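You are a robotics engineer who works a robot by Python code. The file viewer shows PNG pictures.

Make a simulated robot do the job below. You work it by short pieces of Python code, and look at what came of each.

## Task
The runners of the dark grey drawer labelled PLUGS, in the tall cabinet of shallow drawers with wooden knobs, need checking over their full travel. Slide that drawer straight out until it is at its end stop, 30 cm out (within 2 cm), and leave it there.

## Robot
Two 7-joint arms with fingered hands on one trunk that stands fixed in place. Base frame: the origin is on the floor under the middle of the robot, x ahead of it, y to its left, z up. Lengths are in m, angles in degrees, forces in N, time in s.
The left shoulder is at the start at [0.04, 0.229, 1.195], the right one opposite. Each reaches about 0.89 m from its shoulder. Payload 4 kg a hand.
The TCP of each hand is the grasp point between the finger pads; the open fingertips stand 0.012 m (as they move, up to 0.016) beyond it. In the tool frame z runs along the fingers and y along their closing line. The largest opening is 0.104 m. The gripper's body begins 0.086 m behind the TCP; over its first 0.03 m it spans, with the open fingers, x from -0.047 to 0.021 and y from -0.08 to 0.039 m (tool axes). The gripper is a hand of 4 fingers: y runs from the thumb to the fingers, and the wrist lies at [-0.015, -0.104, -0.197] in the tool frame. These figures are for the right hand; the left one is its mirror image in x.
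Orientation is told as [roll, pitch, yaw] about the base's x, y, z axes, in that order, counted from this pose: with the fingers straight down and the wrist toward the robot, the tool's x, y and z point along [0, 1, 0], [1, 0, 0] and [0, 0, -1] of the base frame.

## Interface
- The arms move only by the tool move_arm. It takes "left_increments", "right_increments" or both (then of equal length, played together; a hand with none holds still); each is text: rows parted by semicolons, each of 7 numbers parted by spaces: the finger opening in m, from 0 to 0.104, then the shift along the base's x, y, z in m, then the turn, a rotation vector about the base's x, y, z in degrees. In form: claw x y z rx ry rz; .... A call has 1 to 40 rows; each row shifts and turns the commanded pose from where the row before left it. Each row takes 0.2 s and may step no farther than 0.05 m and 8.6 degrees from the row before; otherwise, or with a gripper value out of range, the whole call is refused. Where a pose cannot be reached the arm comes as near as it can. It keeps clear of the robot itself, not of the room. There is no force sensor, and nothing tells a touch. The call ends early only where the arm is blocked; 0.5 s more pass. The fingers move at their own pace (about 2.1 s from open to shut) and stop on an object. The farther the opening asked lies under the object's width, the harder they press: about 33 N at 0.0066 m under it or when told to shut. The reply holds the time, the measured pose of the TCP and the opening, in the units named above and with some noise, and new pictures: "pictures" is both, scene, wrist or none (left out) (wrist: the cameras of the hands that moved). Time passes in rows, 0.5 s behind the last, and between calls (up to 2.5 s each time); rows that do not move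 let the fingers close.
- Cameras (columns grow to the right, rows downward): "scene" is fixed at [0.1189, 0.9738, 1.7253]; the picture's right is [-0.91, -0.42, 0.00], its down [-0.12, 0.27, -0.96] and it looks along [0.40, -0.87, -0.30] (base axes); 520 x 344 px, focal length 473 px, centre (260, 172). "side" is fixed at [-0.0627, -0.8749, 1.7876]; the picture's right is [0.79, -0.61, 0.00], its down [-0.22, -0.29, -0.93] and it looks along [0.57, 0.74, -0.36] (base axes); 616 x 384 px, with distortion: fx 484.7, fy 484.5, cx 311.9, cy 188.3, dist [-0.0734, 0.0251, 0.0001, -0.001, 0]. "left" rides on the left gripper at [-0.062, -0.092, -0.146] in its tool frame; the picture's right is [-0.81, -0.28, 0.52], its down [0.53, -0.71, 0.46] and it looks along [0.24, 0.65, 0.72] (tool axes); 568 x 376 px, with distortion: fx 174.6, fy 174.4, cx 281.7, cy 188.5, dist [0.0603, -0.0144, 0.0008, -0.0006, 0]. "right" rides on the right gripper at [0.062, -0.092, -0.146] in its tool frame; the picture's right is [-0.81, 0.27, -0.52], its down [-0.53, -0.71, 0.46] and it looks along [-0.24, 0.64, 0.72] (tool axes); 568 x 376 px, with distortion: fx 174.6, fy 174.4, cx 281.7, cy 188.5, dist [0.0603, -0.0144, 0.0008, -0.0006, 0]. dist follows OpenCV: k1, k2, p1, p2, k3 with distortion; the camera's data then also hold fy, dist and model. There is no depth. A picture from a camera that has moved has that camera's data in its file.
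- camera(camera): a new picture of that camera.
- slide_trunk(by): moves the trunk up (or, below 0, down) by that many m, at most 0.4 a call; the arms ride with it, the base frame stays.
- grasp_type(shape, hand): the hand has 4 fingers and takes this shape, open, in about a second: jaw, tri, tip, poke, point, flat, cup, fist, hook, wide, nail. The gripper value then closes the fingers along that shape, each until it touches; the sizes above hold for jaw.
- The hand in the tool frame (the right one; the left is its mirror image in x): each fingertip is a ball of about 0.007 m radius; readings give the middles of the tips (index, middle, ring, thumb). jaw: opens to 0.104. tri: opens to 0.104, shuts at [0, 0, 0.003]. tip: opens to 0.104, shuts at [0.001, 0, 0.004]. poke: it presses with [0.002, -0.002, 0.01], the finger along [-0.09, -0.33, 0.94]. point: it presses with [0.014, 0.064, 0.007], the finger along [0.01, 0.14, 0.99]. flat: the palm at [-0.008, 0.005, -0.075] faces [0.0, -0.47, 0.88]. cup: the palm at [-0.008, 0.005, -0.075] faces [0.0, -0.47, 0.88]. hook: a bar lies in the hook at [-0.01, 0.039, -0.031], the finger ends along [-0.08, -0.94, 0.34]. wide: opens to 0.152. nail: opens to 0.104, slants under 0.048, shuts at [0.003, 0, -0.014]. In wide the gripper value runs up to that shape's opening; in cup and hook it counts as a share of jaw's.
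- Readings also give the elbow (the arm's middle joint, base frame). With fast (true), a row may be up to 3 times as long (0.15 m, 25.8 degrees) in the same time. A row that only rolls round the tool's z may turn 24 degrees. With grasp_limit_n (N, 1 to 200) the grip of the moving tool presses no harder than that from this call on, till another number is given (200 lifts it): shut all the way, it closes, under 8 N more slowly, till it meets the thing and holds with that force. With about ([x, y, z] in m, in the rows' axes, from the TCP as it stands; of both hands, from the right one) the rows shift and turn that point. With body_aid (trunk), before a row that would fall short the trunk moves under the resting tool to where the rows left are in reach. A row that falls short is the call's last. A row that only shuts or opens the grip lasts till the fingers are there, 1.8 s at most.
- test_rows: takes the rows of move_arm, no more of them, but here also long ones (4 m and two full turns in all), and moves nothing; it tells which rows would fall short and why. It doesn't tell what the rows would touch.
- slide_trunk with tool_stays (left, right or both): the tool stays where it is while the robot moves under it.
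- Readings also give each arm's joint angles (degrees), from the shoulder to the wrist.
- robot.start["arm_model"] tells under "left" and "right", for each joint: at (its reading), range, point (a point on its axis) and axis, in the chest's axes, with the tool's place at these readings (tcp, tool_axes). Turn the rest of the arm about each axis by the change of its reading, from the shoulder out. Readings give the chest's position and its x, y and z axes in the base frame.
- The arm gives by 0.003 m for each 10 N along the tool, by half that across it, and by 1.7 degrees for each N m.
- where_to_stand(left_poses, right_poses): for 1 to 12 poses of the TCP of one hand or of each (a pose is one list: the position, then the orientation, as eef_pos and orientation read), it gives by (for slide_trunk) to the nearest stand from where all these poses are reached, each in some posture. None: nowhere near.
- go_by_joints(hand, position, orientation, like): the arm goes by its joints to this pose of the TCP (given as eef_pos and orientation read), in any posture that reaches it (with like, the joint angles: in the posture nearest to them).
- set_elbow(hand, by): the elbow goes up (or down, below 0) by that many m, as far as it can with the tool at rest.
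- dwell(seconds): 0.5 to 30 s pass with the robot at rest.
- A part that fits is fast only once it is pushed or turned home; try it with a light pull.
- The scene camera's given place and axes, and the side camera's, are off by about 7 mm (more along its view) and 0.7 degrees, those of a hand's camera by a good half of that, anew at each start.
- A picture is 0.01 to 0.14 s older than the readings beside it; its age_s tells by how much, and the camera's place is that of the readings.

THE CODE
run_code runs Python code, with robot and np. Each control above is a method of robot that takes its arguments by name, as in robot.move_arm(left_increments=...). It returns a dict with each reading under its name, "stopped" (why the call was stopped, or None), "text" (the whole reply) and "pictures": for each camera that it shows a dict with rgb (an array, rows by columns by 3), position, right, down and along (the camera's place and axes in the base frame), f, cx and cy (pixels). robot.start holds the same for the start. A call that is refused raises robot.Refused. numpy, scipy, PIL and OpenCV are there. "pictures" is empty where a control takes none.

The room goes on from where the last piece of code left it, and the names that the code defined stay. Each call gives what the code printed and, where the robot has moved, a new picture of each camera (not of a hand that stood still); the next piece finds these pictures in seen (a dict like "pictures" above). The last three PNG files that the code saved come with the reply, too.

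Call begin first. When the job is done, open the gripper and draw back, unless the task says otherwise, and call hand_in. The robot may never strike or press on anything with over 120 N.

Request:
begin()

```text
The code runs in /workdir/runs/start0.
time: 0.0
left_eef_pos: [0.4346, 0.1298, 1.3726]
left_orientation: [0.0, 0.1, 0.0]
left_grip_width: 0.1036
left_shape: jaw
left_fingertips: [[-0.0061, 0.0578, 0.0029], [0.0104, 0.0588, 0.0043], [0.0279, 0.0598, -0.0006], [0.0005, -0.0595, 0.0027]]
left_joint angles: [131.8, 35.2, -72.5, 99.4, 96.8, -109.1, 65.9]
left_elbow: [0.2569, 0.4032, 1.3973]
right_eef_pos: [0.3403, -0.1792, 1.3593]
right_orientation: [0.0, 0.0, -0.2]
right_grip_width: 0.1035
right_shape: jaw
right_fingertips: [[0.006, 0.0582, 0.0027], [-0.0116, 0.0587, 0.0041], [-0.0279, 0.0588, 0.0005], [-0.0001, -0.0586, 0.0022]]
right_joint angles: [132.6, 45.5, -62.7, 115.1, -72.6, 116.0, -105.5]
right_elbow: [0.2232, -0.4581, 1.3782]
trunk travel left (down, up): [-0.4, 0.107]
chest position: [0.0173, -0.0007, 1.1936]
chest axes: [[0.9999, 0.0, -0.0134], [0.0, 1.0, 0.0], [0.0134, 0.0, 0.9999]]
at 0 s; pictures: scene, right, left, side
```

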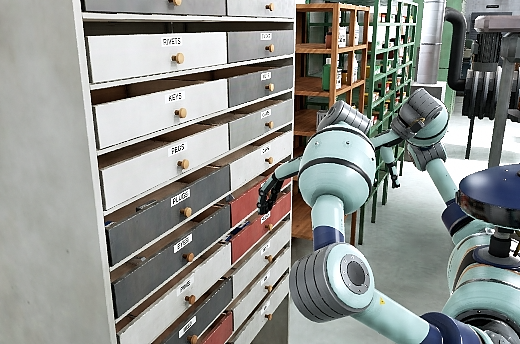

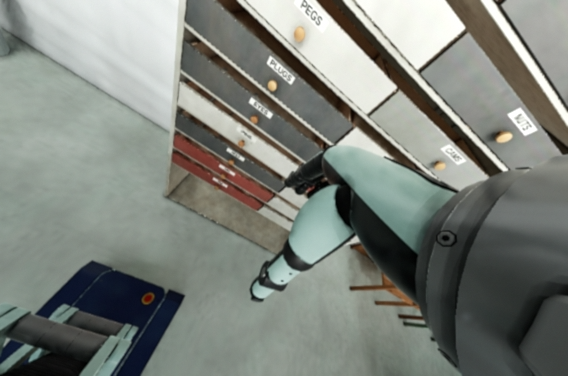

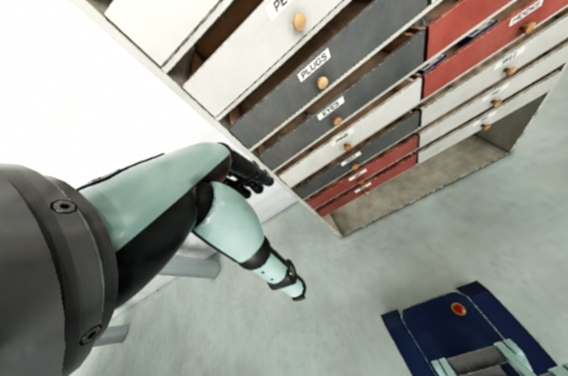

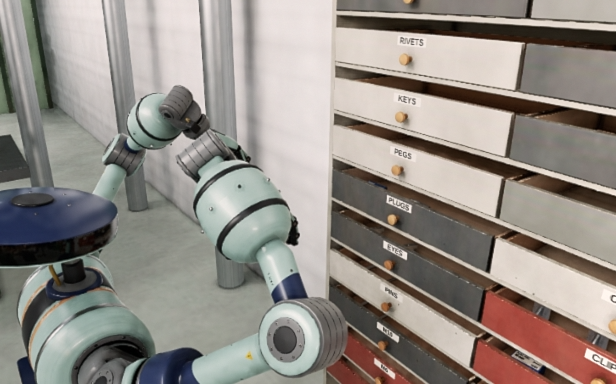

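```python
import cv2, json
from PIL import Image
s=robot.start
print(s.keys())
for k,v in s['pictures'].items():
    print(k,{a:(b if a!='rgb' else b.shape) for a,b in v.items()})
print(s['arm_model'])
def up(p,name,box=None,k=3):
    im=p['rgb']
    if box: im=im[box[1]:box[3],box[0]:box[2]]
    Image.fromarray(cv2.resize(im,None,fx=k,fy=k,interpolation=cv2.INTER_CUBIC)).save(name)
up(s['pictures']['scene'],'a.png',(80,0,330,344),3)
up(s['pictures']['side'],'b.png',(320,0,616,384),3)
up(s['pictures']['left'],'c.png',(180,0,568,250),3)
```

```text
dict_keys(['stopped', 'text', 'time', 'left_eef_pos', 'left_orientation', 'left_grip_width', 'left_shape', 'left_fingertips', 'left_joint angles', 'left_elbow', 'right_eef_pos', 'right_orientation', 'right_grip_width', 'right_shape', 'right_fingertips', 'right_joint angles', 'right_elbow', 'trunk travel left (down, up)', 'chest position', 'chest axes', 'pictures', 'arm_model'])
scene {'position': array([0.1189, 0.9738, 1.7253]), 'right': array([-0.909 , -0.4169,  0.    ]), 'down': array([-0.1234,  0.269 , -0.9552]), 'along': array([ 0.3982, -0.8682, -0.296 ]), 'f': 472.6, 'cx': 260.0, 'cy': 172.0, 'age_s': 0.017, 'rgb': (344, 520, 3)}
right {'position': array([ 0.2474, -0.1177,  1.5053]), 'right': array([ 0.2726, -0.8103,  0.5188]), 'down': array([-0.7141, -0.5318, -0.4553]), 'along': array([ 0.6448, -0.2463, -0.7235]), 'f': 174.6, 'cx': 281.7, 'cy': 188.5, 'fy': 174.4, 'dist': array([ 0.0603, -0.0144,  0.0008, -0.0006,  0.    ]), 'model': 'radial', 'age_s': 0.023, 'rgb': (376, 568, 3)}
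left {'position': array([0.3436, 0.0671, 1.5198]), 'right': array([-0.2744, -0.8104, -0.5176]), 'down': array([-0.7144,  0.5322, -0.4544]), 'along': array([ 0.6437,  0.2449, -0.725 ]), 'f': 174.6, 'cx': 281.7, 'cy': 188.5, 'fy': 174.4, 'dist': array([ 0.0603, -0.0144,  0.0008, -0.0006,  0.    ]), 'model': 'radial', 'age_s': 0.018, 'rgb': (376, 568, 3)}
side {'position': array([-0.0627, -0.8749,  1.7876]), 'right': array([ 0.7944, -0.6074,  0.    ]), 'down': array([-0.2212, -0.2892, -0.9314]), 'along': array([ 0.5657,  0.7399, -0.3641]), 'f': 484.7, 'cx': 311.9, 'cy': 188.3, 'fy': 484.5, 'dist': array([-0.0734,  0.0251,  0.0001, -0.001 ,  0.    ]), 'model': 'radial', 'age_s': 0.045, 'rgb': (384, 616, 3)}
{'left': {'at': [131.81, 35.18, -72.46, 99.41, 96.85, -109.08, 65.91], 'range': [[-66.0, 170.0], [-23.0, 147.0], [-147.0, 147.0], [2.0, 144.0], [-164.0, 164.0], [-115.0, 115.0], [-172.0, 172.0]], 'point': [[0.024, 0.1579, 0.0007], [0.024, 0.2289, 0.0007], [0.0862, 0.2885, 0.0578], [0.2374, 0.4037, 0.2093], [0.2665, 0.33, 0.2788], [0.2879, 0.1448, 0.385], [0.3221, 0.1449, 0.342]], 'axis': [[0.0, -1.0, 0.0], [-0.6766, 0.0, 0.7364], [-0.6019, -0.5762, -0.553], [0.773, -0.2463, -0.5847], [-0.0995, 0.8631, -0.4952], [-0.7143, -0.4084, -0.5683], [-0.6221, -0.0013, 0.7829]], 'slides': [False, False, False, False, False, False, False], 'tcp': [0.3974, 0.1301, 0.1905], 'tool_axes': [[-0.001, 1.0, 0.0009], [0.9997, 0.001, 0.0257], [0.0257, 0.001, -0.9997]]}, 'right': {'at': [132.57, 45.51, -62.7, 115.08, -72.64, 116.0, -105.5], 'range': [[-66.0, 170.0], [-23.0, 147.0], [-147.0, 147.0], [2.0, 144.0], [-164.0, 164.0], [-115.0, 115.0], [-172.0, 172.0]], 'point': [[0.024, -0.1579, 0.0007], [0.024, -0.2289, 0.0007], [0.0766, -0.3026, 0.0504], [0.204, -0.4557, 0.1898], [0.2115, -0.3799,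 0.2626], [0.1936, -0.194, 0.3683], [0.2279, -0.1941, 0.3253]], 'axis': [[0.0, -1.0, 0.0], [0.6863, 0.0, -0.7273], [0.5097, -0.7133, 0.481], [-0.8478, -0.3214, 0.4218], [-0.0835, 0.8664, 0.4923], [-0.7527, 0.2689, -0.6009], [0.6235, -0.0017, -0.7818]], 'slides': [False, False, False, False, False, False, False], 'tcp': [0.3035, -0.1793, 0.1739], 'tool_axes': [[0.0024, 1.0, -0.0003], [0.9996, -0.0024, 0.0274], [0.0274, -0.0003, -0.9996]]}}
at 0 s; pictures: a.png, b.png, c.png
```

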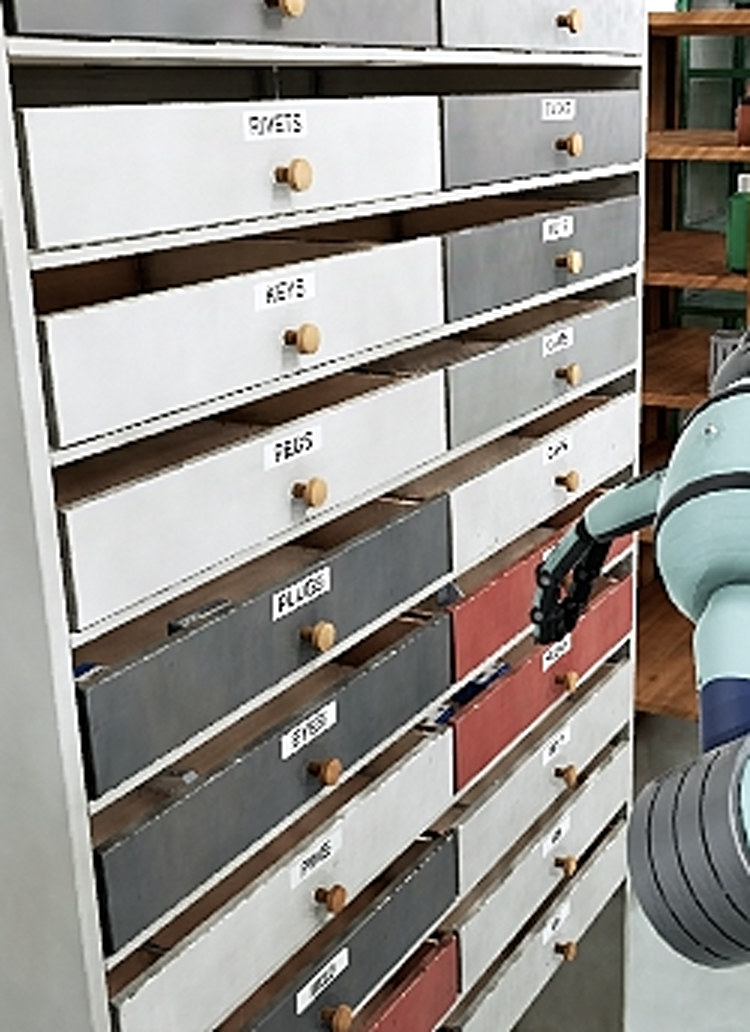

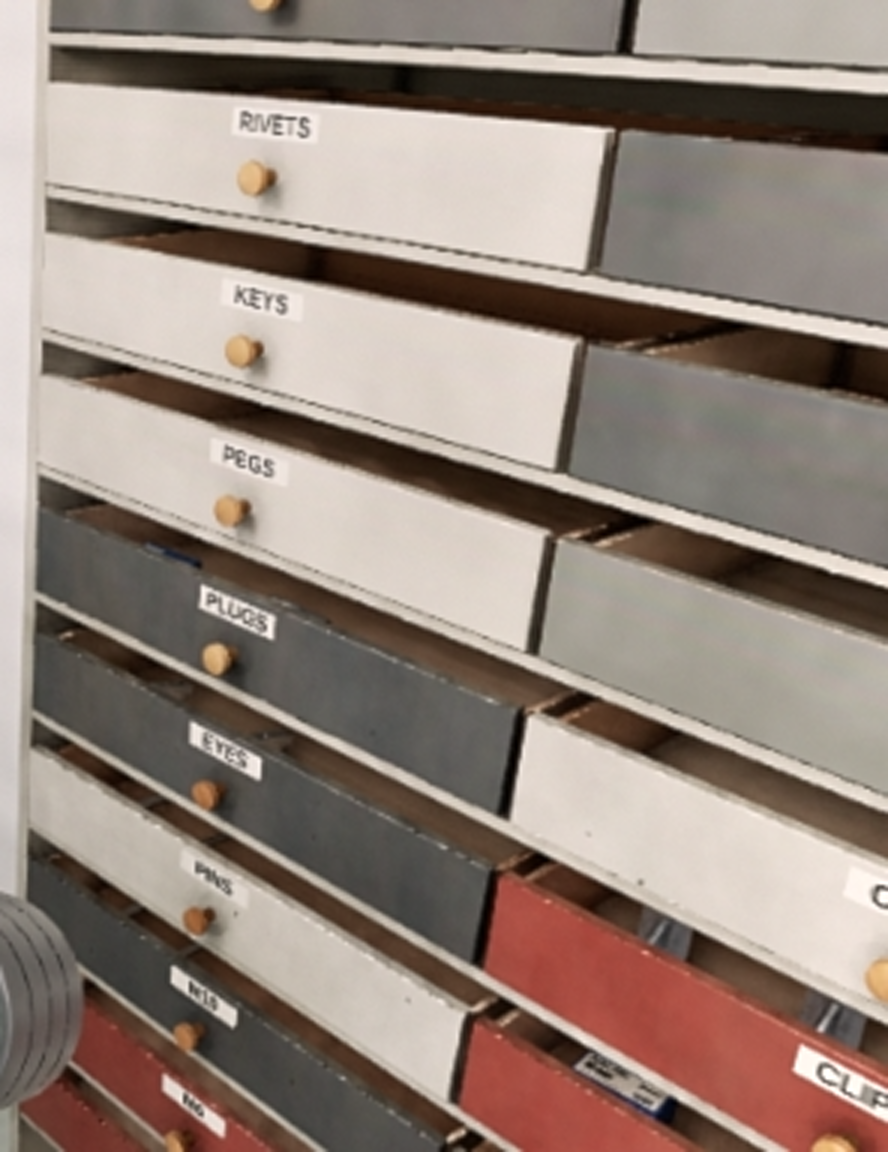

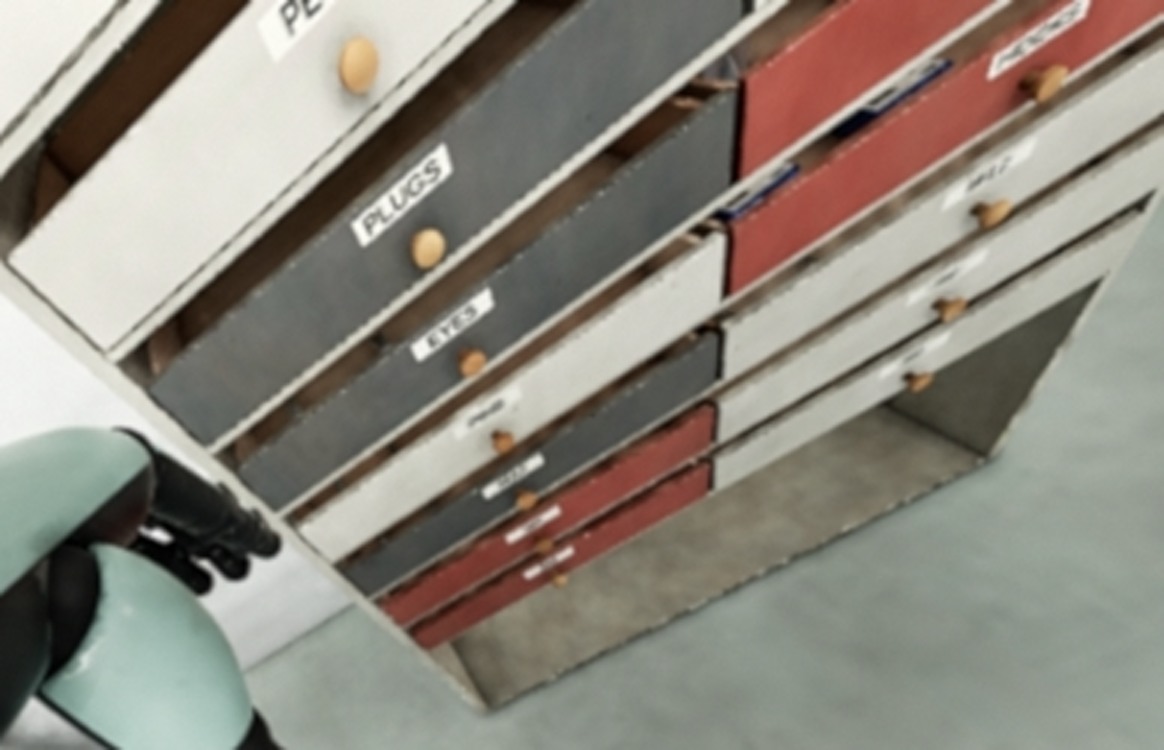

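```python
def ray(p,u,v):
    K=np.array([[p['f'],0,p['cx']],[0,p.get('fy',p['f']),p['cy']],[0,0,1]])
    d=np.array(p.get('dist',np.zeros(5)),float)
    xy=cv2.undistortPointsIter(np.array([[[u,v]]],float),K,d,None,None,(3,100,1e-9))[0,0]
    r=xy[0]*np.array(p['right'])+xy[1]*np.array(p['down'])+np.array(p['along'])
    return np.array(p['position']),r/np.linalg.norm(r)
def proj(p,X):
    X=np.array(X,float)-p['position']
    c=np.array([X@p['right'],X@p['down'],X@p['along']])
    K=np.array([[p['f'],0,p['cx']],[0,p.get('fy',p['f']),p['cy']],[0,0,1]])
    d=np.array(p.get('dist',np.zeros(5)),float)
    return cv2.projectPoints(c.reshape(1,3),np.zeros(3),np.zeros(3),K,d)[0].ravel()
def tri(obs):
    A=np.zeros((3,3));b=np.zeros(3);rs=[]
    for p,u,v in obs:
        o,r=ray(p,u,v);M=np.eye(3)-np.outer(r,r);A+=M;b+=M@o;rs.append((o,r))
    X=np.linalg.solve(A,b)
    return X,[round(float(np.linalg.norm(np.cross(X-o,r))),4) for o,r in rs]
P=s['pictures']
def U(x,y,box,k=3): return (box[0]+(x+.5)/k-.5, box[1]+(y+.5)/k-.5)
A=lambda x,y:(P['scene'],*U(x,y,(80,0)))
B=lambda x,y:(P['side'],*U(x,y,(320,0)))
C=lambda x,y:(P['left'],*U(x,y,(180,0)))
print('plugs',tri([A(324,636),B(216,659),C(428,248),(P['right'],272,85.5)]))
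print('pegs',tri([A(316,492),B(229,511),C(358,65),(P['right'],299,34)]))
print('eyes',tri([A(332,771),B(205,794),C(473,363),(P['right'],254,119)]))
print('keys',tri([A(308,338),B(241,351)]))
print('rivets',tri([A(300,175),B(254,178)]))
print('plugs TR',tri([A(447,494),B(520,711)]))
print('plugs BR',tri([A(449,574),B(507,815)]))
print('plugs TL',tri([A(80,685),B(40,508),C(152,388)]))
print('plugs BL',tri([A(90,802),B(38,590),C(208,443)]))
print('rivets TR',tri([A(440,97),B(612,129)]))
print('rivets TL',tri([A(22,110),B(48,84)]))
print('hooks',tri([A(571,681),C(1048,82)]))
up(P['right'],'a.png',(150,0,568,250),3)
```

```text
plugs (array([ 0.82558387, -0.06070006,  1.23485325]), [0.0117, 0.0045, 0.0103, 0.002])
pegs (array([ 0.82648237, -0.06084962,  1.37583588]), [0.0122, 0.0065, 0.0103, 0.0027])
eyes (array([ 0.82464049, -0.06054477,  1.09520224]), [0.0121, 0.0036, 0.0094, 0.0027])
keys (array([ 0.82598083, -0.07027313,  1.51143039]), [0.0061, 0.0061])
rivets (array([ 0.82688337, -0.07292613,  1.65170496]), [0.0061, 0.0061])
plugs TR (array([ 0.84572571, -0.35541801,  1.28851689]), [0.0051, 0.0051])
plugs BR (array([ 0.84730885, -0.35633755,  1.19591476]), [0.0074, 0.0074])
plugs TL (array([0.85301109, 0.22250394, 1.29228757]), [0.0081, 0.0051, 0.0061])
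plugs BL (array([0.85505698, 0.22567241, 1.19903415]), [0.0129, 0.0048, 0.0103])
rivets TR (array([ 0.84599054, -0.36205315,  1.71094906]), [0.0046, 0.0046])
rivets TL (array([0.85385383, 0.21394393, 1.71040384]), [0.006, 0.006])
hooks (array([ 0.82846205, -0.65004402,  0.95305761]), [0.0125, 0.0125])
at 0 s; pictures: a.png
```

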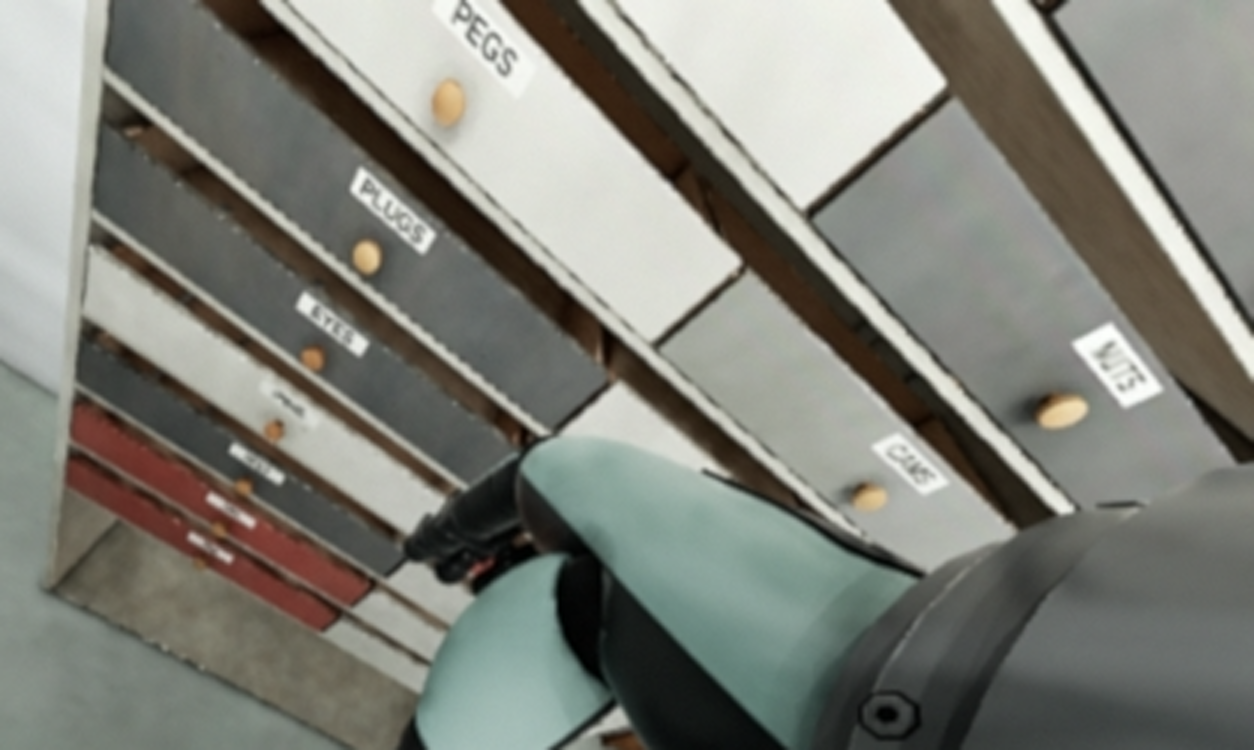

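```python
from scipy.spatial.transform import Rotation as Rot
from scipy.optimize import least_squares
R0=np.array([[0,1,0],[1,0,0],[0,0,-1.]]).T
def o2R(o): return Rot.from_euler('xyz',o,degrees=True).as_matrix()@R0
def R2o(R): return Rot.from_matrix(R@R0.T).as_euler('xyz',degrees=True)
def fk(h,q,st):
    m=s['arm_model'][h]
    R=np.eye(3);t=np.zeros(3);pts=[]
    for i in range(7):
        a=np.array(m['axis'][i]);p=np.array(m['point'][i])
        pts.append(R@p+t)
        Ri=Rot.from_rotvec(a/np.linalg.norm(a)*np.radians(q[i]-m['at'][i])).as_matrix()
        t=R@(p-Ri@p)+t;R=R@Ri
    Cx=np.array(st['chest axes']).T;c=np.array(st['chest position'])
    return Cx@(R@np.array(m['tcp'])+t)+c, Cx@R@np.array(m['tool_axes']).T,[Cx@p+c for p in pts]
print(fk('right',s['right_joint angles'],s)[:2])
def ik(h,pos,R,st,q0,w=0.0):
    rg=np.array(s['arm_model'][h]['range'])
    def f(q):
        p,Rr,_=fk(h,q,st)
        return np.r_[(p-pos)*100,Rot.from_matrix(Rr@R.T).as_rotvec()*30,w*(q-q0)/100]
    r=least_squares(f,np.clip(q0,rg[:,0]+3,rg[:,1]-3),bounds=(rg[:,0]+2,rg[:,1]-2))
    return r.x,np.linalg.norm(r.fun[:6])
rng=np.random.default_rng(0)
rg=np.array(s['arm_model']['right']['range'])
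np.set_printoptions(precision=3,suppress=True,linewidth=150)
for name,R in [('palm down',o2R([0,-90,0])),('handshake',Rot.from_euler('x',90,degrees=True).as_matrix()@o2R([0,-90,0]))]:
    for x in (0.83,0.68,0.53,0.45):
        for k in range(5):
            q,e=ik('right',np.array([x,-0.061,1.235]),R,s,rng.uniform(rg[:,0],rg[:,1]))
            if e<0.05: print(name,x,q.round(0),fk('right',q,s)[2][3])
print(robot.where_to_stand(right_poses=[[x,-0.061,1.235,0,-90,0] for x in (0.835,0.7,0.53,0.45)])['text'])
print(robot.test_rows(right_increments="0.104 0.1 0.05 -0.05 0 -45 0; 0.104 0.15 0.068 -0.074 0 -45 0; 0.104 0.24 0 0 0 0 0; 0.104 -0.3 0 0 0 0 0")['text'])
```

```text
(array([ 0.32284149, -0.17990749,  1.36342149]), array([[ 1.77183930e-03,  9.99868068e-01,  1.40338147e-02],
       [ 1.00000104e+00, -1.76961992e-03, -7.57153698e-04],
       [-7.98018528e-04,  1.40344564e-02, -9.99866521e-01]]))
palm down 0.83 [ 81.  12. -85.  55. 122.  56. -56.] [ 0.382 -0.269  1.146]
palm down 0.83 [  58.  -10.  -13.   55. -130.  -21.  128.] [ 0.343 -0.165  1.038]
palm down 0.68 [  32.  -16.  -11.  100.  117.   11. -135.] [ 0.242 -0.129  0.931]
palm down 0.53 [ 40.  21. -52. 130. -60. -63.  63.] [ 0.269 -0.332  0.955]
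palm down 0.53 [ 63.  32. -75. 130. -54. -84.  76.] [ 0.32  -0.385  1.06 ]
palm down 0.53 [ 67.  32. -79. 130. -53. -86.  79.] [ 0.326 -0.388  1.077]
handshake 0.83 [ 105.  -16. -140.   31.   51.  -72. -168.] [ 0.363 -0.119  1.257]
handshake 0.83 [ 77. -21. -19.  31. -67. -67. 160.] [ 0.359 -0.099  1.15 ]
handshake 0.83 [ 77. -21. -18.  31. -69. -67. 160.] [ 0.358 -0.098  1.149]
handshake 0.68 [ 105.    8. -104.   87. -160.  112.   12.] [ 0.377 -0.251  1.273]
handshake 0.53 [ 35. -20. -39. 116. -77. -93. 116.] [ 0.243 -0.094  0.949]
handshake 0.53 [  49.   -6.  -50.  116.  -64. -113.  123.] [ 0.311 -0.169  0.986]
handshake 0.53 [  42.  -12.  -45.  116.  -70. -104.  119.] [ 0.281 -0.135  0.963]
handshake 0.45 [  40.  -13.  -53.  128.  -80. -112.  110.] [ 0.266 -0.126  0.952]
handshake 0.45 [ 146.   -8. -122.  128. -100.  112.   62.] [ 0.244 -0.158  1.464]
handshake 0.45 [ 35. -17. -51. 128.  97. 106. -71.] [ 0.242 -0.106  0.941]
by: 0.0
right hand would fall short: row 2, 3, 4 (row 2: joint 3, 5 at its end (1 is at the shoulder); short by 0.066 m and 17.0 degrees; another posture of the arm reaches the last pose; with body_aid the robot looks for a place from which the rows are in reach)
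right fingertips at the last pose, as now bent (base frame): [[0.531, -0.056, 1.293], [0.532, -0.073, 1.294], [0.528, -0.09, 1.294], [0.53, -0.061, 1.176]]
at 0 s; pictures: scene, side
```

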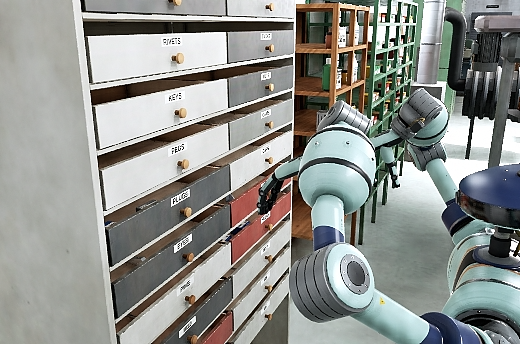

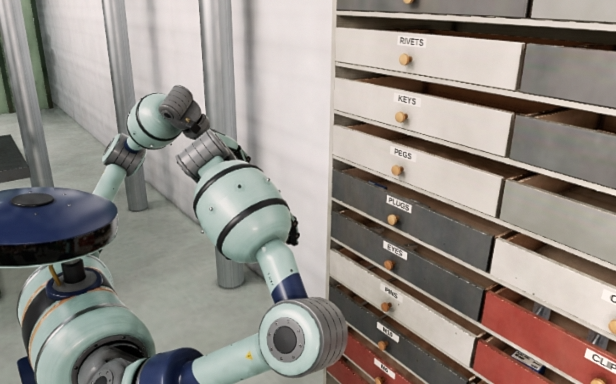

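```python
def track(h,R,y,z,xs,q0,st):
    out=[];q=np.array(q0,float)
    for x in xs:
        q,e=ik(h,np.array([x,y,z]),R,st,q,w=0.3)
        out.append((x,q.round(0),round(e,2),fk(h,q,st)[2][3].round(2)))
    return out
for roll in (0,30,60):
  R=Rot.from_euler('x',roll,degrees=True).as_matrix()@o2R([0,-90,0])
  for dz in (0,-0.1):
    st=dict(s);st['chest position']=np.array(s['chest position'])+[0.017,0,dz]
    print('roll',roll,'dz',dz)
    for o in track('right',R,-0.061,1.235,[0.45,0.53,0.62,0.7,0.77,0.835],[55,35,-65,135,-55,-75,70],st): print(*o)
```

```text
roll 0 dz 0
0.45 [ 53.  26. -74. 142. -65. -88.  61.] 1.55 [ 0.32 -0.35  1.01]
0.53 [ 56.  30. -69. 133. -57. -80.  71.] 0.0 [ 0.32 -0.38  1.03]
0.62 [ 60.  28. -67. 116. -55. -71.  82.] 0.0 [ 0.34 -0.37  1.05]
0.7 [ 64.  25. -66.  99. -57. -63.  92.] 0.0 [ 0.35 -0.35  1.06]
0.77 [ 68.  19. -67.  81. -61. -56. 102.] 0.0 [ 0.37 -0.32  1.08]
0.835 [ 73.  12. -69.  60. -67. -50. 117.] 0.0 [ 0.39 -0.27  1.11]
roll 0 dz -0.1
0.45 [ 71.  20. -65. 142. -44. -96.  53.] 2.12 [ 0.38 -0.32  1.  ]
0.53 [ 70.  27. -62. 134. -39. -84.  63.] 0.0 [ 0.36 -0.36  1.  ]
0.62 [ 71.  27. -62. 117. -40. -71.  73.] 0.0 [ 0.37 -0.36  1.  ]
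0.7 [ 73.  23. -62. 100. -43. -61.  82.] 0.0 [ 0.38 -0.34  1.01]
0.77 [ 76.  18. -62.  82. -49. -52.  92.] 0.0 [ 0.39 -0.31  1.03]
0.835 [ 81.  11. -64.  61. -57. -45. 106.] 0.0 [ 0.4  -0.27  1.05]
roll 30 dz 0
0.45 [ 44.  13. -68. 139. -75. -96.  75.] 0.0 [ 0.31 -0.28  0.96]
0.53 [ 47.  15. -61. 127. -67. -89.  86.] 0.0 [ 0.32 -0.29  0.97]
0.62 [ 52.  15. -57. 111. -63. -81.  97.] 0.0 [ 0.34 -0.29  1.  ]
0.7 [ 57.  12. -56.  94. -61. -74. 107.] 0.0 [ 0.35 -0.28  1.02]
0.77 [ 63.   8. -56.  76. -63. -67. 117.] 0.0 [ 0.37 -0.25  1.05]
0.835 [ 70.   1. -57.  53. -66. -61. 130.] 0.0 [ 0.39 -0.21  1.09]
roll 30 dz -0.1
0.45 [  59.    5.  -58.  139.  -62. -100.   62.] 0.0 [ 0.36 -0.23  0.93]
0.53 [ 58.   9. -53. 128. -56. -91.  73.] 0.0 [ 0.36 -0.26  0.93]
0.62 [ 61.  10. -50. 112. -53. -80.  85.] 0.0 [ 0.37 -0.27  0.94]
0.7 [ 65.   8. -49.  95. -53. -71.  95.] 0.0 [ 0.38 -0.26  0.97]
0.77 [ 70.   5. -49.  76. -56. -64. 106.] 0.0 [ 0.39 -0.24  0.99]
0.835 [ 77.  -0. -51.  53. -60. -56. 120.] 0.0 [ 0.4  -0.2   1.04]
roll 60 dz 0
0.45 [  43.   -0.  -63.  133.  -81. -107.   91.] 0.0 [ 0.3  -0.2   0.95]
0.53 [  45.    2.  -56.  122.  -71. -100.  102.] 0.0 [ 0.31 -0.22  0.96]
0.62 [ 49.   2. -50. 107. -64. -92. 112.] 0.0 [ 0.33 -0.22  0.98]
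0.7 [ 55.   0. -47.  90. -61. -84. 122.] 0.0 [ 0.35 -0.21  1.01]
0.77 [ 62.  -3. -45.  71. -60. -77. 131.] 0.0 [ 0.37 -0.19  1.05]
0.835 [ 71.  -8. -45.  46. -61. -69. 144.] 0.0 [ 0.38 -0.16  1.1 ]
roll 60 dz -0.1
0.45 [  57.   -9.  -54.  132.  -73. -109.   78.] 0.0 [ 0.35 -0.15  0.93]
0.53 [  56.   -5.  -47.  121.  -65. -101.   90.] 0.0 [ 0.35 -0.18  0.92]
0.62 [ 59.  -4. -43. 105. -60. -91. 101.] 0.0 [ 0.36 -0.18  0.94]
0.7 [ 64.  -5. -40.  88. -57. -82. 111.] 0.0 [ 0.38 -0.18  0.96]
0.77 [ 70.  -7. -39.  69. -57. -75. 121.] 0.0 [ 0.39 -0.17  1.  ]
0.835 [ 80. -11. -39.  43. -59. -66. 135.] 0.0 [ 0.39 -0.14  1.06]
at 0 s; pictures: none, as the robot has not moved
```

```python
def rows(g,d,rv=(0,0,0),step=0.03,astep=6,n=None):
    d=np.array(d,float);rv=np.array(rv,float)
    if n is None: n=int(max(1,np.ceil(np.linalg.norm(d)/step),np.ceil(np.linalg.norm(rv)/astep)))
    return [[g,*(d/n),*(rv/n)] for _ in range(n)]
def txt(r): return "; ".join(" ".join(f"{v:.5f}" for v in x) for x in r)
L=rows(0.104,[0,0.2,-0.05])+rows(0.104,[-0.03,0.07,-0.35])
t=robot.test_rows(left_increments=txt(L));print(t['text'])
```

```text
every row is in reach
left fingertips at the last pose, as now bent (base frame): [[0.461, 0.394, 0.97], [0.462, 0.411, 0.969], [0.463, 0.428, 0.974], [0.344, 0.4, 0.971]]
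at 0 s; pictures: scene, side
```

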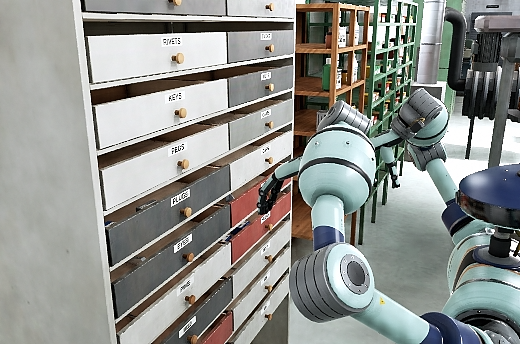

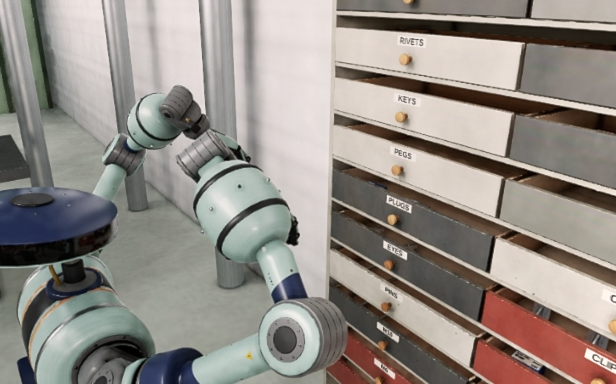

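```python
r=robot.move_arm(left_increments=txt(L),pictures='none');print(r['text'])
```

```text
time: 5.0
left_eef_pos: [0.4053, 0.4013, 0.9731]
left_orientation: [0.0, 0.1, 0.0]
left_grip_width: 0.1039
left_shape: jaw
left_fingertips: [[-0.0061, 0.0578, 0.0029], [0.0104, 0.0588, 0.0043], [0.0279, 0.0598, -0.0006], [0.0005, -0.0595, 0.0027]]
left_joint angles: [95.7, 100.1, -98.4, 135.1, 62.9, -58.9, 42.3]
left_elbow: [0.0115, 0.5726, 1.1821]
right_eef_pos: [0.34, -0.1808, 1.3592]
right_orientation: [-0.1, 0.0, -0.3]
right_grip_width: 0.1035
right_shape: jaw
right_fingertips: [[0.006, 0.0582, 0.0027], [-0.0116, 0.0587, 0.0041], [-0.0279, 0.0588, 0.0005], [-0.0001, -0.0586, 0.0022]]
right_joint angles: [132.8, 45.3, -62.7, 114.3, -72.7, 116.4, -105.9]
right_elbow: [0.222, -0.4551, 1.3816]
left joints allow a turn about the tool's z of: [210.0, -120.0]
trunk travel left (down, up): [-0.4, 0.107]
chest position: [0.0156, 0.0002, 1.191]
chest axes: [[0.9999, -0.0001, -0.0132], [0.0001, 1.0, 0.0001], [0.0132, -0.0001, 0.9999]]
at 5 s; pictures: scene, left, side
```

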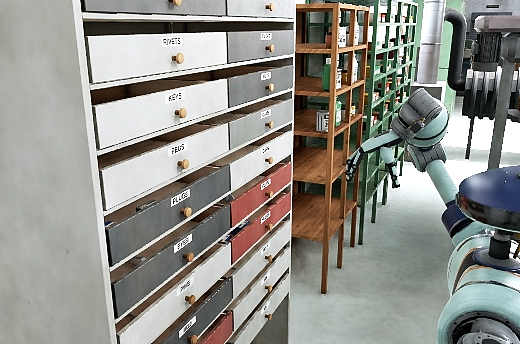

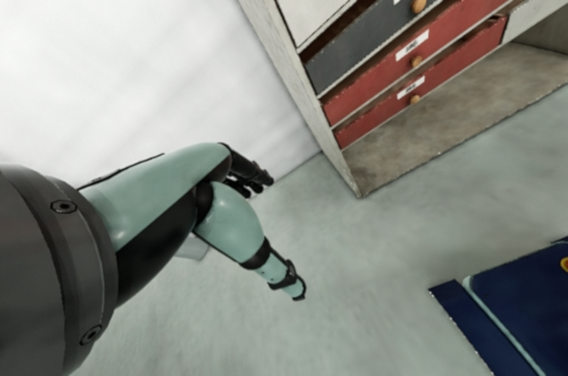

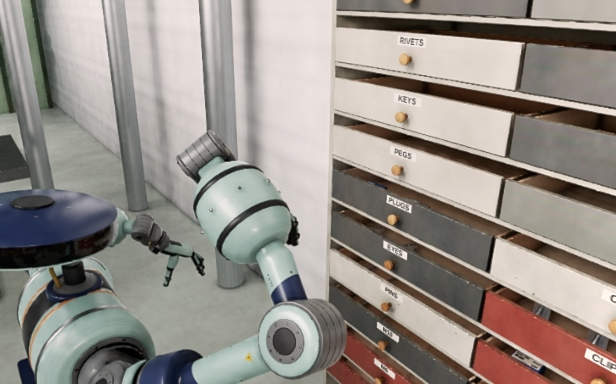

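```python
before=dict(seen)
RG=Rot.from_euler('x',20,degrees=True).as_matrix()@o2R([0,-90,0])
oG=R2o(RG);print(oG,RG)
q,e=ik('right',np.array([0.53-0.017,-0.10,1.235]),RG,r,[50,25,-63,127,-63,-85,82],w=0.3);print(q,e)
r=robot.go_by_joints(hand='right',position=[0.53,-0.10,1.235],orientation=[float(v) for v in oG],like=[float(v) for v in q]);print(r['text'])
```

```text
[ 90. -70. -90.] [[ 0.     0.     1.   ]
 [ 0.94  -0.342  0.   ]
 [ 0.342  0.94  -0.   ]]
[ 49.016  27.204 -61.167 133.031 -60.774 -85.366  83.249] 0.00019617022188951348
Traceback (most recent call last):
  File "code7", line 6, in <module>
    r=robot.go_by_joints(hand='right',position=[0.53,-0.10,1.235],orientation=[float(v) for v in oG],like=[float(v) for v in q]);print(r['text'])
Refused: it found no way there; nothing moved
at 5 s; pictures: scene, side
```

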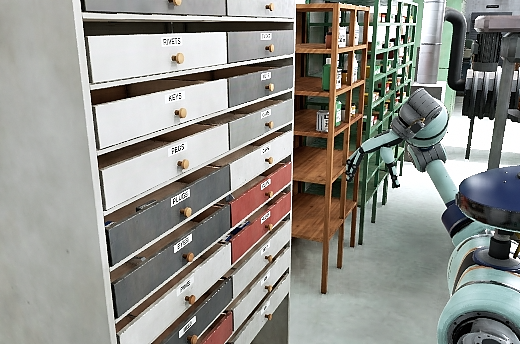

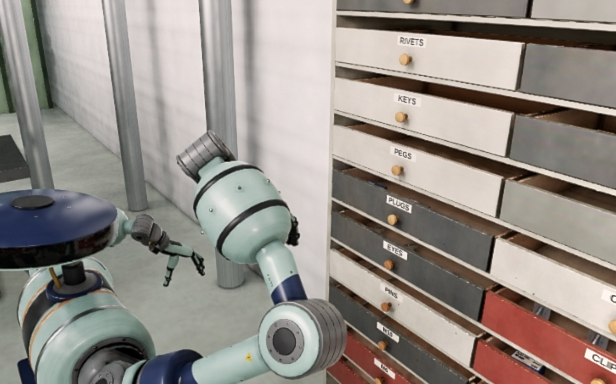

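```python
qa=np.array(r['right_joint angles'])
for qb in (q, np.array([q[0],q[1],q[2],q[3],q[4]+180,-q[5],q[6]-180])):
  print(qb)
  for a in np.linspace(0,1,11):
    qq=qa+(qb-qa)*a
    p,R,pts=fk('right',qq,r)
    print(round(a,1),qq.round(0),p,R2o(R).round(0),'elb',pts[3],'wr',pts[5])
```

```text
[ 49.016  27.204 -61.167 133.031 -60.774 -85.366  83.249]
0.0 [ 133.   45.  -63.  114.  -73.  116. -106.] [ 0.322 -0.18   1.364] [-0. -1. -0.] elb [ 0.222 -0.455  1.379] wr [ 0.215 -0.194  1.56 ]
0.1 [124.  43. -63. 116. -72.  96. -87.] [ 0.344 -0.084  1.34 ] [24.  6. -1.] elb [ 0.253 -0.446  1.355] wr [ 0.258 -0.178  1.524]
0.2 [116.  42. -62. 118. -70.  76. -68.] [ 0.345 -0.001  1.337] [49. 20.  2.] elb [ 0.281 -0.438  1.325] wr [ 0.295 -0.163  1.483]
0.3 [108.  40. -62. 120. -69.  56. -49.] [0.34  0.058 1.353] [78. 38. 14.] elb [ 0.304 -0.429  1.29 ] wr [ 0.323 -0.149  1.438]
0.4 [ 99.  38. -62. 122. -68.  36. -30.] [0.341 0.088 1.381] [121.  51.  44.] elb [ 0.321 -0.42   1.252] wr [ 0.344 -0.136  1.39 ]
0.5 [ 91.  36. -62. 124. -67.  16. -11.] [0.357 0.09  1.408] [172.  45.  86.] elb [ 0.333 -0.411  1.21 ] wr [ 0.356 -0.124  1.342]
0.6 [ 83.  34. -62. 126. -66.  -5.   8.] [0.389 0.071 1.42 ] [-158.   22.  110.] elb [ 0.338 -0.401  1.167] wr [ 0.361 -0.112  1.295]
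0.7 [ 74.  33. -62. 127. -64. -25.  27.] [0.429 0.037 1.41 ] [-142.   -8.  121.] elb [ 0.337 -0.392  1.122] wr [ 0.359 -0.102  1.249]
0.8 [ 66.  31. -61. 129. -63. -45.  45.] [ 0.47  -0.006  1.374] [-136.  -41.  129.] elb [ 0.328 -0.382  1.078] wr [ 0.35  -0.093  1.206]
0.9 [ 57.  29. -61. 131. -62. -65.  64.] [ 0.5   -0.053  1.314] [-149.  -73.  148.] elb [ 0.312 -0.372  1.034] wr [ 0.335 -0.085  1.167]
1.0 [ 49.  27. -61. 133. -61. -85.  83.] [ 0.513 -0.1    1.235] [ 90. -70. -90.] elb [ 0.29  -0.362  0.994] wr [ 0.316 -0.078  1.132]
[ 49.016  27.204 -61.167 133.031 119.226  85.366 -96.751]
0.0 [ 133.   45.  -63.  114.  -73.  116. -106.] [ 0.322 -0.18   1.364] [-0. -1. -0.] elb [ 0.222 -0.455  1.379] wr [ 0.215 -0.194  1.56 ]
0.1 [ 124.   43.  -63.  116.  -54.  113. -105.] [ 0.272 -0.153  1.302] [ 2. 23. 13.] elb [ 0.253 -0.446  1.355] wr [ 0.258 -0.178  1.524]
0.2 [ 116.   42.  -62.  118.  -34.  110. -104.] [ 0.21  -0.143  1.277] [13. 46. 30.] elb [ 0.281 -0.438  1.325] wr [ 0.295 -0.163  1.483]
0.3 [ 108.   40.  -62.  120.  -15.  107. -103.] [ 0.155 -0.149  1.289] [47. 64. 68.] elb [ 0.304 -0.429  1.29 ] wr [ 0.323 -0.149  1.438]
0.4 [  99.   38.  -62.  122.    4.  104. -102.] [ 0.13  -0.164  1.331] [104.  60. 127.] elb [ 0.321 -0.42   1.252] wr [ 0.344 -0.136  1.39 ]
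0.5 [  91.   36.  -62.  124.   23.  101. -101.] [ 0.144 -0.182  1.384] [131.  40. 157.] elb [ 0.333 -0.411  1.21 ] wr [ 0.356 -0.123  1.342]
0.6 [  83.   34.  -62.  126.   42.   98. -100.] [ 0.2   -0.196  1.426] [142.  16. 171.] elb [ 0.338 -0.401  1.167] wr [ 0.361 -0.112  1.295]
0.7 [ 74.  33. -62. 127.  62.  95. -99.] [ 0.286 -0.197  1.438] [ 147.  -10. -179.] elb [ 0.337 -0.392  1.122] wr [ 0.358 -0.102  1.249]
0.8 [ 66.  31. -61. 129.  81.  92. -99.] [ 0.382 -0.182  1.409] [ 148.  -35. -168.] elb [ 0.328 -0.382  1.078] wr [ 0.35  -0.093  1.206]
0.9 [ 57.  29. -61. 131. 100.  88. -98.] [ 0.465 -0.149  1.338] [ 137.  -58. -147.] elb [ 0.312 -0.372  1.034] wr [ 0.335 -0.085  1.167]
1.0 [ 49.  27. -61. 133. 119.  85. -97.] [ 0.513 -0.1    1.235] [ 90. -70. -90.] elb [ 0.29  -0.362  0.994] wr [ 0.316 -0.078  1.132]
at 5 s; pictures: none, as the robot has not moved
```

```python
for a in (0.35,0.75,1.0):
    qq=qa+(q-qa)*a
    p,R,_=fk('right',qq,r)
    p=p+[0.017,0,0]
    if a==1.0: p=np.array([0.53,-0.10,1.235]);R=RG
    r=robot.go_by_joints(hand='right',position=p.tolist(),orientation=R2o(R).tolist(),like=qq.tolist())
    print(a,r['stopped'],r['right_eef_pos'],r['right_orientation'],r['right_joint angles'])
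    if r['stopped']: break
print(r['text'])
```

```text
0.35 None [0.3576, 0.0755, 1.3658] [97.2, 46.0, 26.5] [128.6, 43.3, -91.1, 120.3, -42.5, 29.0, -59.6]
Traceback (most recent call last):
  File "code9", line 7, in <module>
    r=robot.go_by_joints(hand='right',position=p.tolist(),orientation=R2o(R).tolist(),like=qq.tolist())
Refused: it found no way there; nothing moved
at 8 s; pictures: scene, right, side
```

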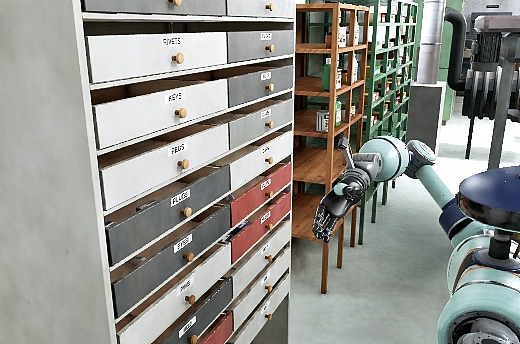

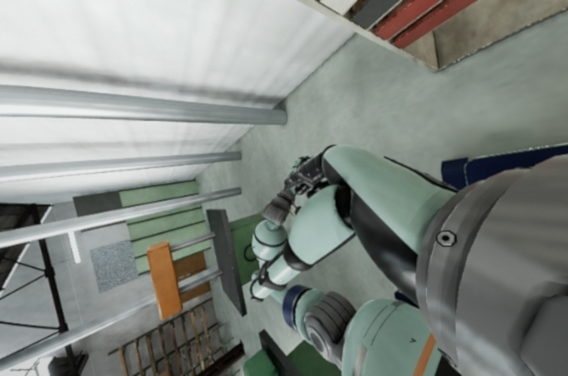

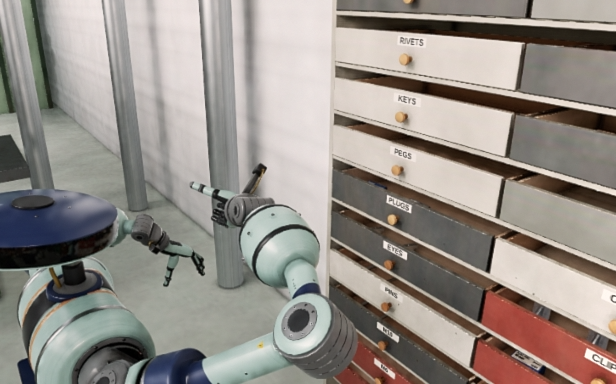

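```python
qa=np.array(r['right_joint angles'])
for a in np.linspace(0,1,11):
    qq=qa+(q-qa)*a
    p,R,pts=fk('right',qq,r)
    print(round(a,1),qq.round(0),p,R2o(R).round(0),'elb',pts[3],'wr',pts[5])
Rc=o2R(r['right_orientation'])
rv=Rot.from_matrix(RG@Rc.T).as_rotvec(degrees=True);d=np.array([0.55,-0.08,1.235])-r['right_eef_pos']
print(rv,d)
print(robot.test_rows(right_increments=txt(rows(0.104,d,rv)))['text'])
```

```text
0.0 [129.  43. -91. 120. -42.  29. -60.] [0.339 0.076 1.371] [97. 45. 26.] elb [ 0.252 -0.443  1.36 ] wr [ 0.334 -0.142  1.419]
0.1 [121.  42. -88. 122. -44.  18. -45.] [0.355 0.094 1.382] [126.  52.  45.] elb [ 0.278 -0.435  1.334] wr [ 0.347 -0.13   1.385]
0.2 [113.  40. -85. 123. -46.   6. -31.] [0.373 0.1   1.392] [160.  51.  71.] elb [ 0.3   -0.427  1.303] wr [ 0.355 -0.119  1.352]
0.3 [105.  38. -82. 124. -48.  -5. -17.] [0.394 0.097 1.398] [-172.   40.   92.] elb [ 0.318 -0.419  1.269] wr [ 0.359 -0.109  1.319]
0.4 [ 97.  37. -79. 125. -50. -17.  -2.] [0.416 0.085 1.398] [-153.   24.  105.] elb [ 0.331 -0.411  1.232] wr [ 0.36  -0.101  1.287]
0.5 [ 89.  35. -76. 127. -52. -28.  12.] [0.439 0.066 1.391] [-141.    5.  113.] elb [ 0.338 -0.403  1.192] wr [ 0.358 -0.094  1.257]
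0.6 [ 81.  34. -73. 128. -53. -40.  26.] [0.462 0.041 1.376] [-133.  -17.  117.] elb [ 0.34  -0.395  1.152] wr [ 0.353 -0.088  1.228]
0.7 [ 73.  32. -70. 129. -55. -51.  40.] [0.482 0.011 1.352] [-128.  -39.  120.] elb [ 0.336 -0.387  1.111] wr [ 0.346 -0.084  1.202]
0.8 [ 65.  30. -67. 130. -57. -62.  55.] [ 0.499 -0.023  1.32 ] [-128.  -62.  125.] elb [ 0.327 -0.379  1.07 ] wr [ 0.337 -0.08   1.176]
0.9 [ 57.  29. -64. 132. -59. -74.  69.] [ 0.51  -0.06   1.281] [-167.  -83.  167.] elb [ 0.311 -0.371  1.031] wr [ 0.327 -0.079  1.153]
1.0 [ 49.  27. -61. 133. -61. -85.  83.] [ 0.513 -0.1    1.235] [ 90. -70. -90.] elb [ 0.29  -0.362  0.993] wr [ 0.316 -0.078  1.132]
[ -76.942 -106.29   -70.602] [ 0.192 -0.155 -0.131]
right hand would fall short: row 25 (row 25: joint 3, 6 at its end (1 is at the shoulder); short by 0.011 m and 6.0 degrees; another posture of the arm reaches the last pose; with body_aid the robot looks for a place from which the rows are in reach)
right fingertips at the last pose, as now bent (base frame): [[0.551, -0.092, 1.293], [0.552, -0.109, 1.289], [0.548, -0.125, 1.283], [0.55, -0.059, 1.181]]
at 8 s; pictures: scene, side
```

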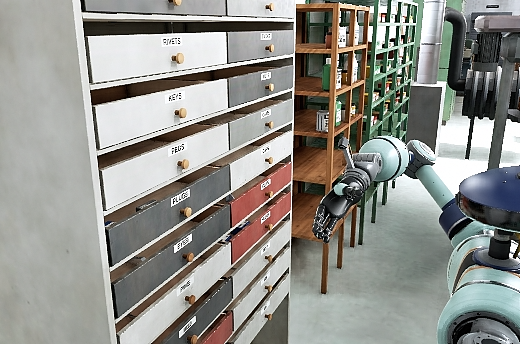

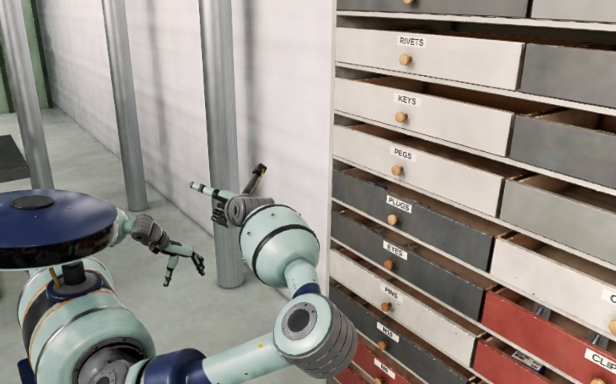

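```python
for pos in ([0.56,-0.07,1.235],[0.58,-0.06,1.25],[0.56,-0.1,1.28]):
    qq,e=ik('right',np.array(pos)-[0.017,0,0],RG,r,[55,27,-63,127,-60,-82,85],w=0.3)
    try:
        r=robot.go_by_joints(hand='right',position=pos,orientation=oG.tolist(),like=qq.tolist());print(qq);print(r['text']);break
    except robot.Refused as ex: print(pos,ex)
```

```text
[0.56, -0.07, 1.235] it found no way there; nothing moved
[0.58, -0.06, 1.25] it found no way there; nothing moved
[0.56, -0.1, 1.28] it found no way there; nothing moved
at 8 s; pictures: scene, side
```

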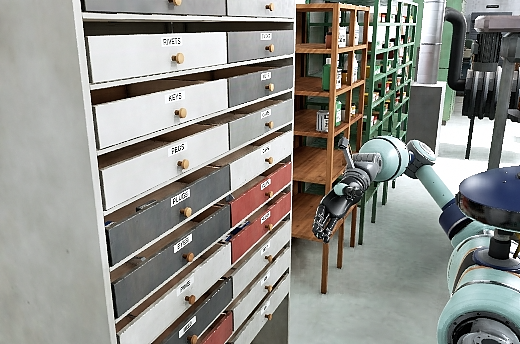

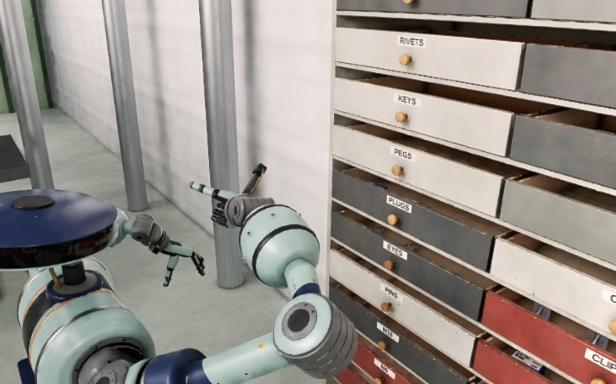

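```python
def path_rows(h,qa,qb,st,n=24,g=0.104):
    out=[];p0,Ra,_=fk(h,qa,st)
    for a in np.linspace(0,1,n+1)[1:]:
        p,R,_=fk(h,qa+(qb-qa)*a,st)
        out.append([g,*(p-p0),*Rot.from_matrix(R@Ra.T).as_rotvec(degrees=True)]);p0,Ra=p,R
    return out
qb,e=ik('right',np.array([0.58-0.017,-0.07,1.235]),RG,r,[55,27,-63,127,-60,-82,85],w=0.3)
W=path_rows('right',qa,qb,r,n=28)
print(np.abs(np.array(W)).max(0),max(np.linalg.norm(w[4:]) for w in W))
print(robot.test_rows(right_increments=txt(W))['text'])
print(robot.test_rows(right_increments=txt(W+[[0.104,0.255,0,0,0,0,0],[0.104,-0.31,0,0,0,0,0],[0.104,-0.05,0,0,0,0,0]]))['text'])
```

```text
[0.104 0.01  0.013 0.018 7.783 6.521 1.886] 8.413054862978372
every row is in reach
right fingertips at the last pose, as now bent (base frame): [[0.583, -0.084, 1.287], [0.584, -0.101, 1.282], [0.58, -0.117, 1.276], [0.582, -0.049, 1.175]]
every row is in reach
right fingertips at the last pose, as now bent (base frame): [[0.478, -0.084, 1.287], [0.479, -0.101, 1.282], [0.475, -0.117, 1.276], [0.477, -0.049, 1.175]]
at 8 s; pictures: scene, side
```

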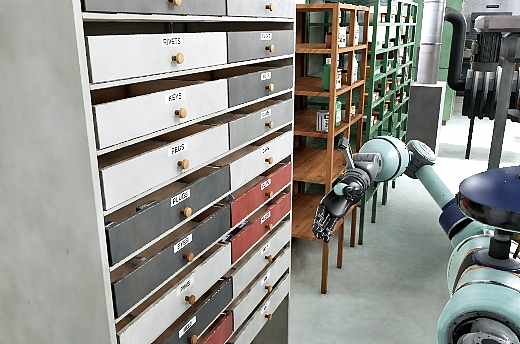

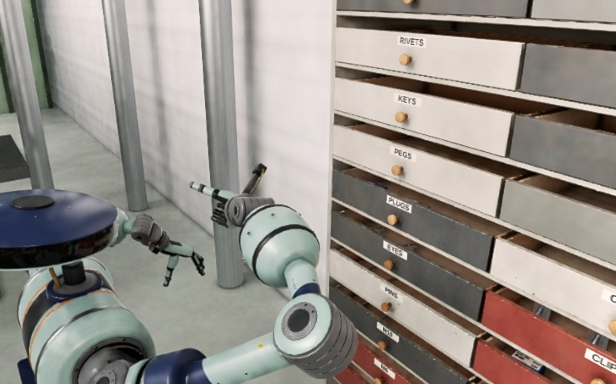

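```python
r=robot.move_arm(right_increments=txt(W),pictures='none');print(r['text'])
```

```text
time: 15.5
left_eef_pos: [0.4053, 0.4014, 0.9731]
left_orientation: [0.0, 0.1, 0.0]
left_grip_width: 0.1039
left_shape: jaw
left_fingertips: [[-0.0061, 0.0578, 0.0029], [0.0104, 0.0588, 0.0043], [0.0279, 0.0598, -0.0006], [0.0005, -0.0595, 0.0027]]
left_joint angles: [95.6, 100.1, -98.5, 135.1, 62.9, -58.9, 42.3]
left_elbow: [0.0115, 0.5726, 1.1821]
right_eef_pos: [0.5792, -0.0676, 1.2292]
right_orientation: [90.1, -69.4, -89.7]
right_grip_width: 0.1036
right_shape: jaw
right_fingertips: [[0.006, 0.0582, 0.0027], [-0.0116, 0.0587, 0.0041], [-0.0279, 0.0588, 0.0005], [-0.0001, -0.0586, 0.0022]]
right_joint angles: [38.5, 11.6, -46.2, 121.0, -67.6, -65.4, 80.3]
right_elbow: [0.2667, -0.2752, 0.9375]
right joints allow a turn about the tool's z of: [70.0, -340.0]
trunk travel left (down, up): [-0.396, 0.111]
chest position: [0.0157, 0.0004, 1.1914]
chest axes: [[0.9999, 0.0, -0.0133], [0.0, 1.0, -0.0001], [0.0133, 0.0001, 0.9999]]
at 16 s; pictures: scene, right, side
```

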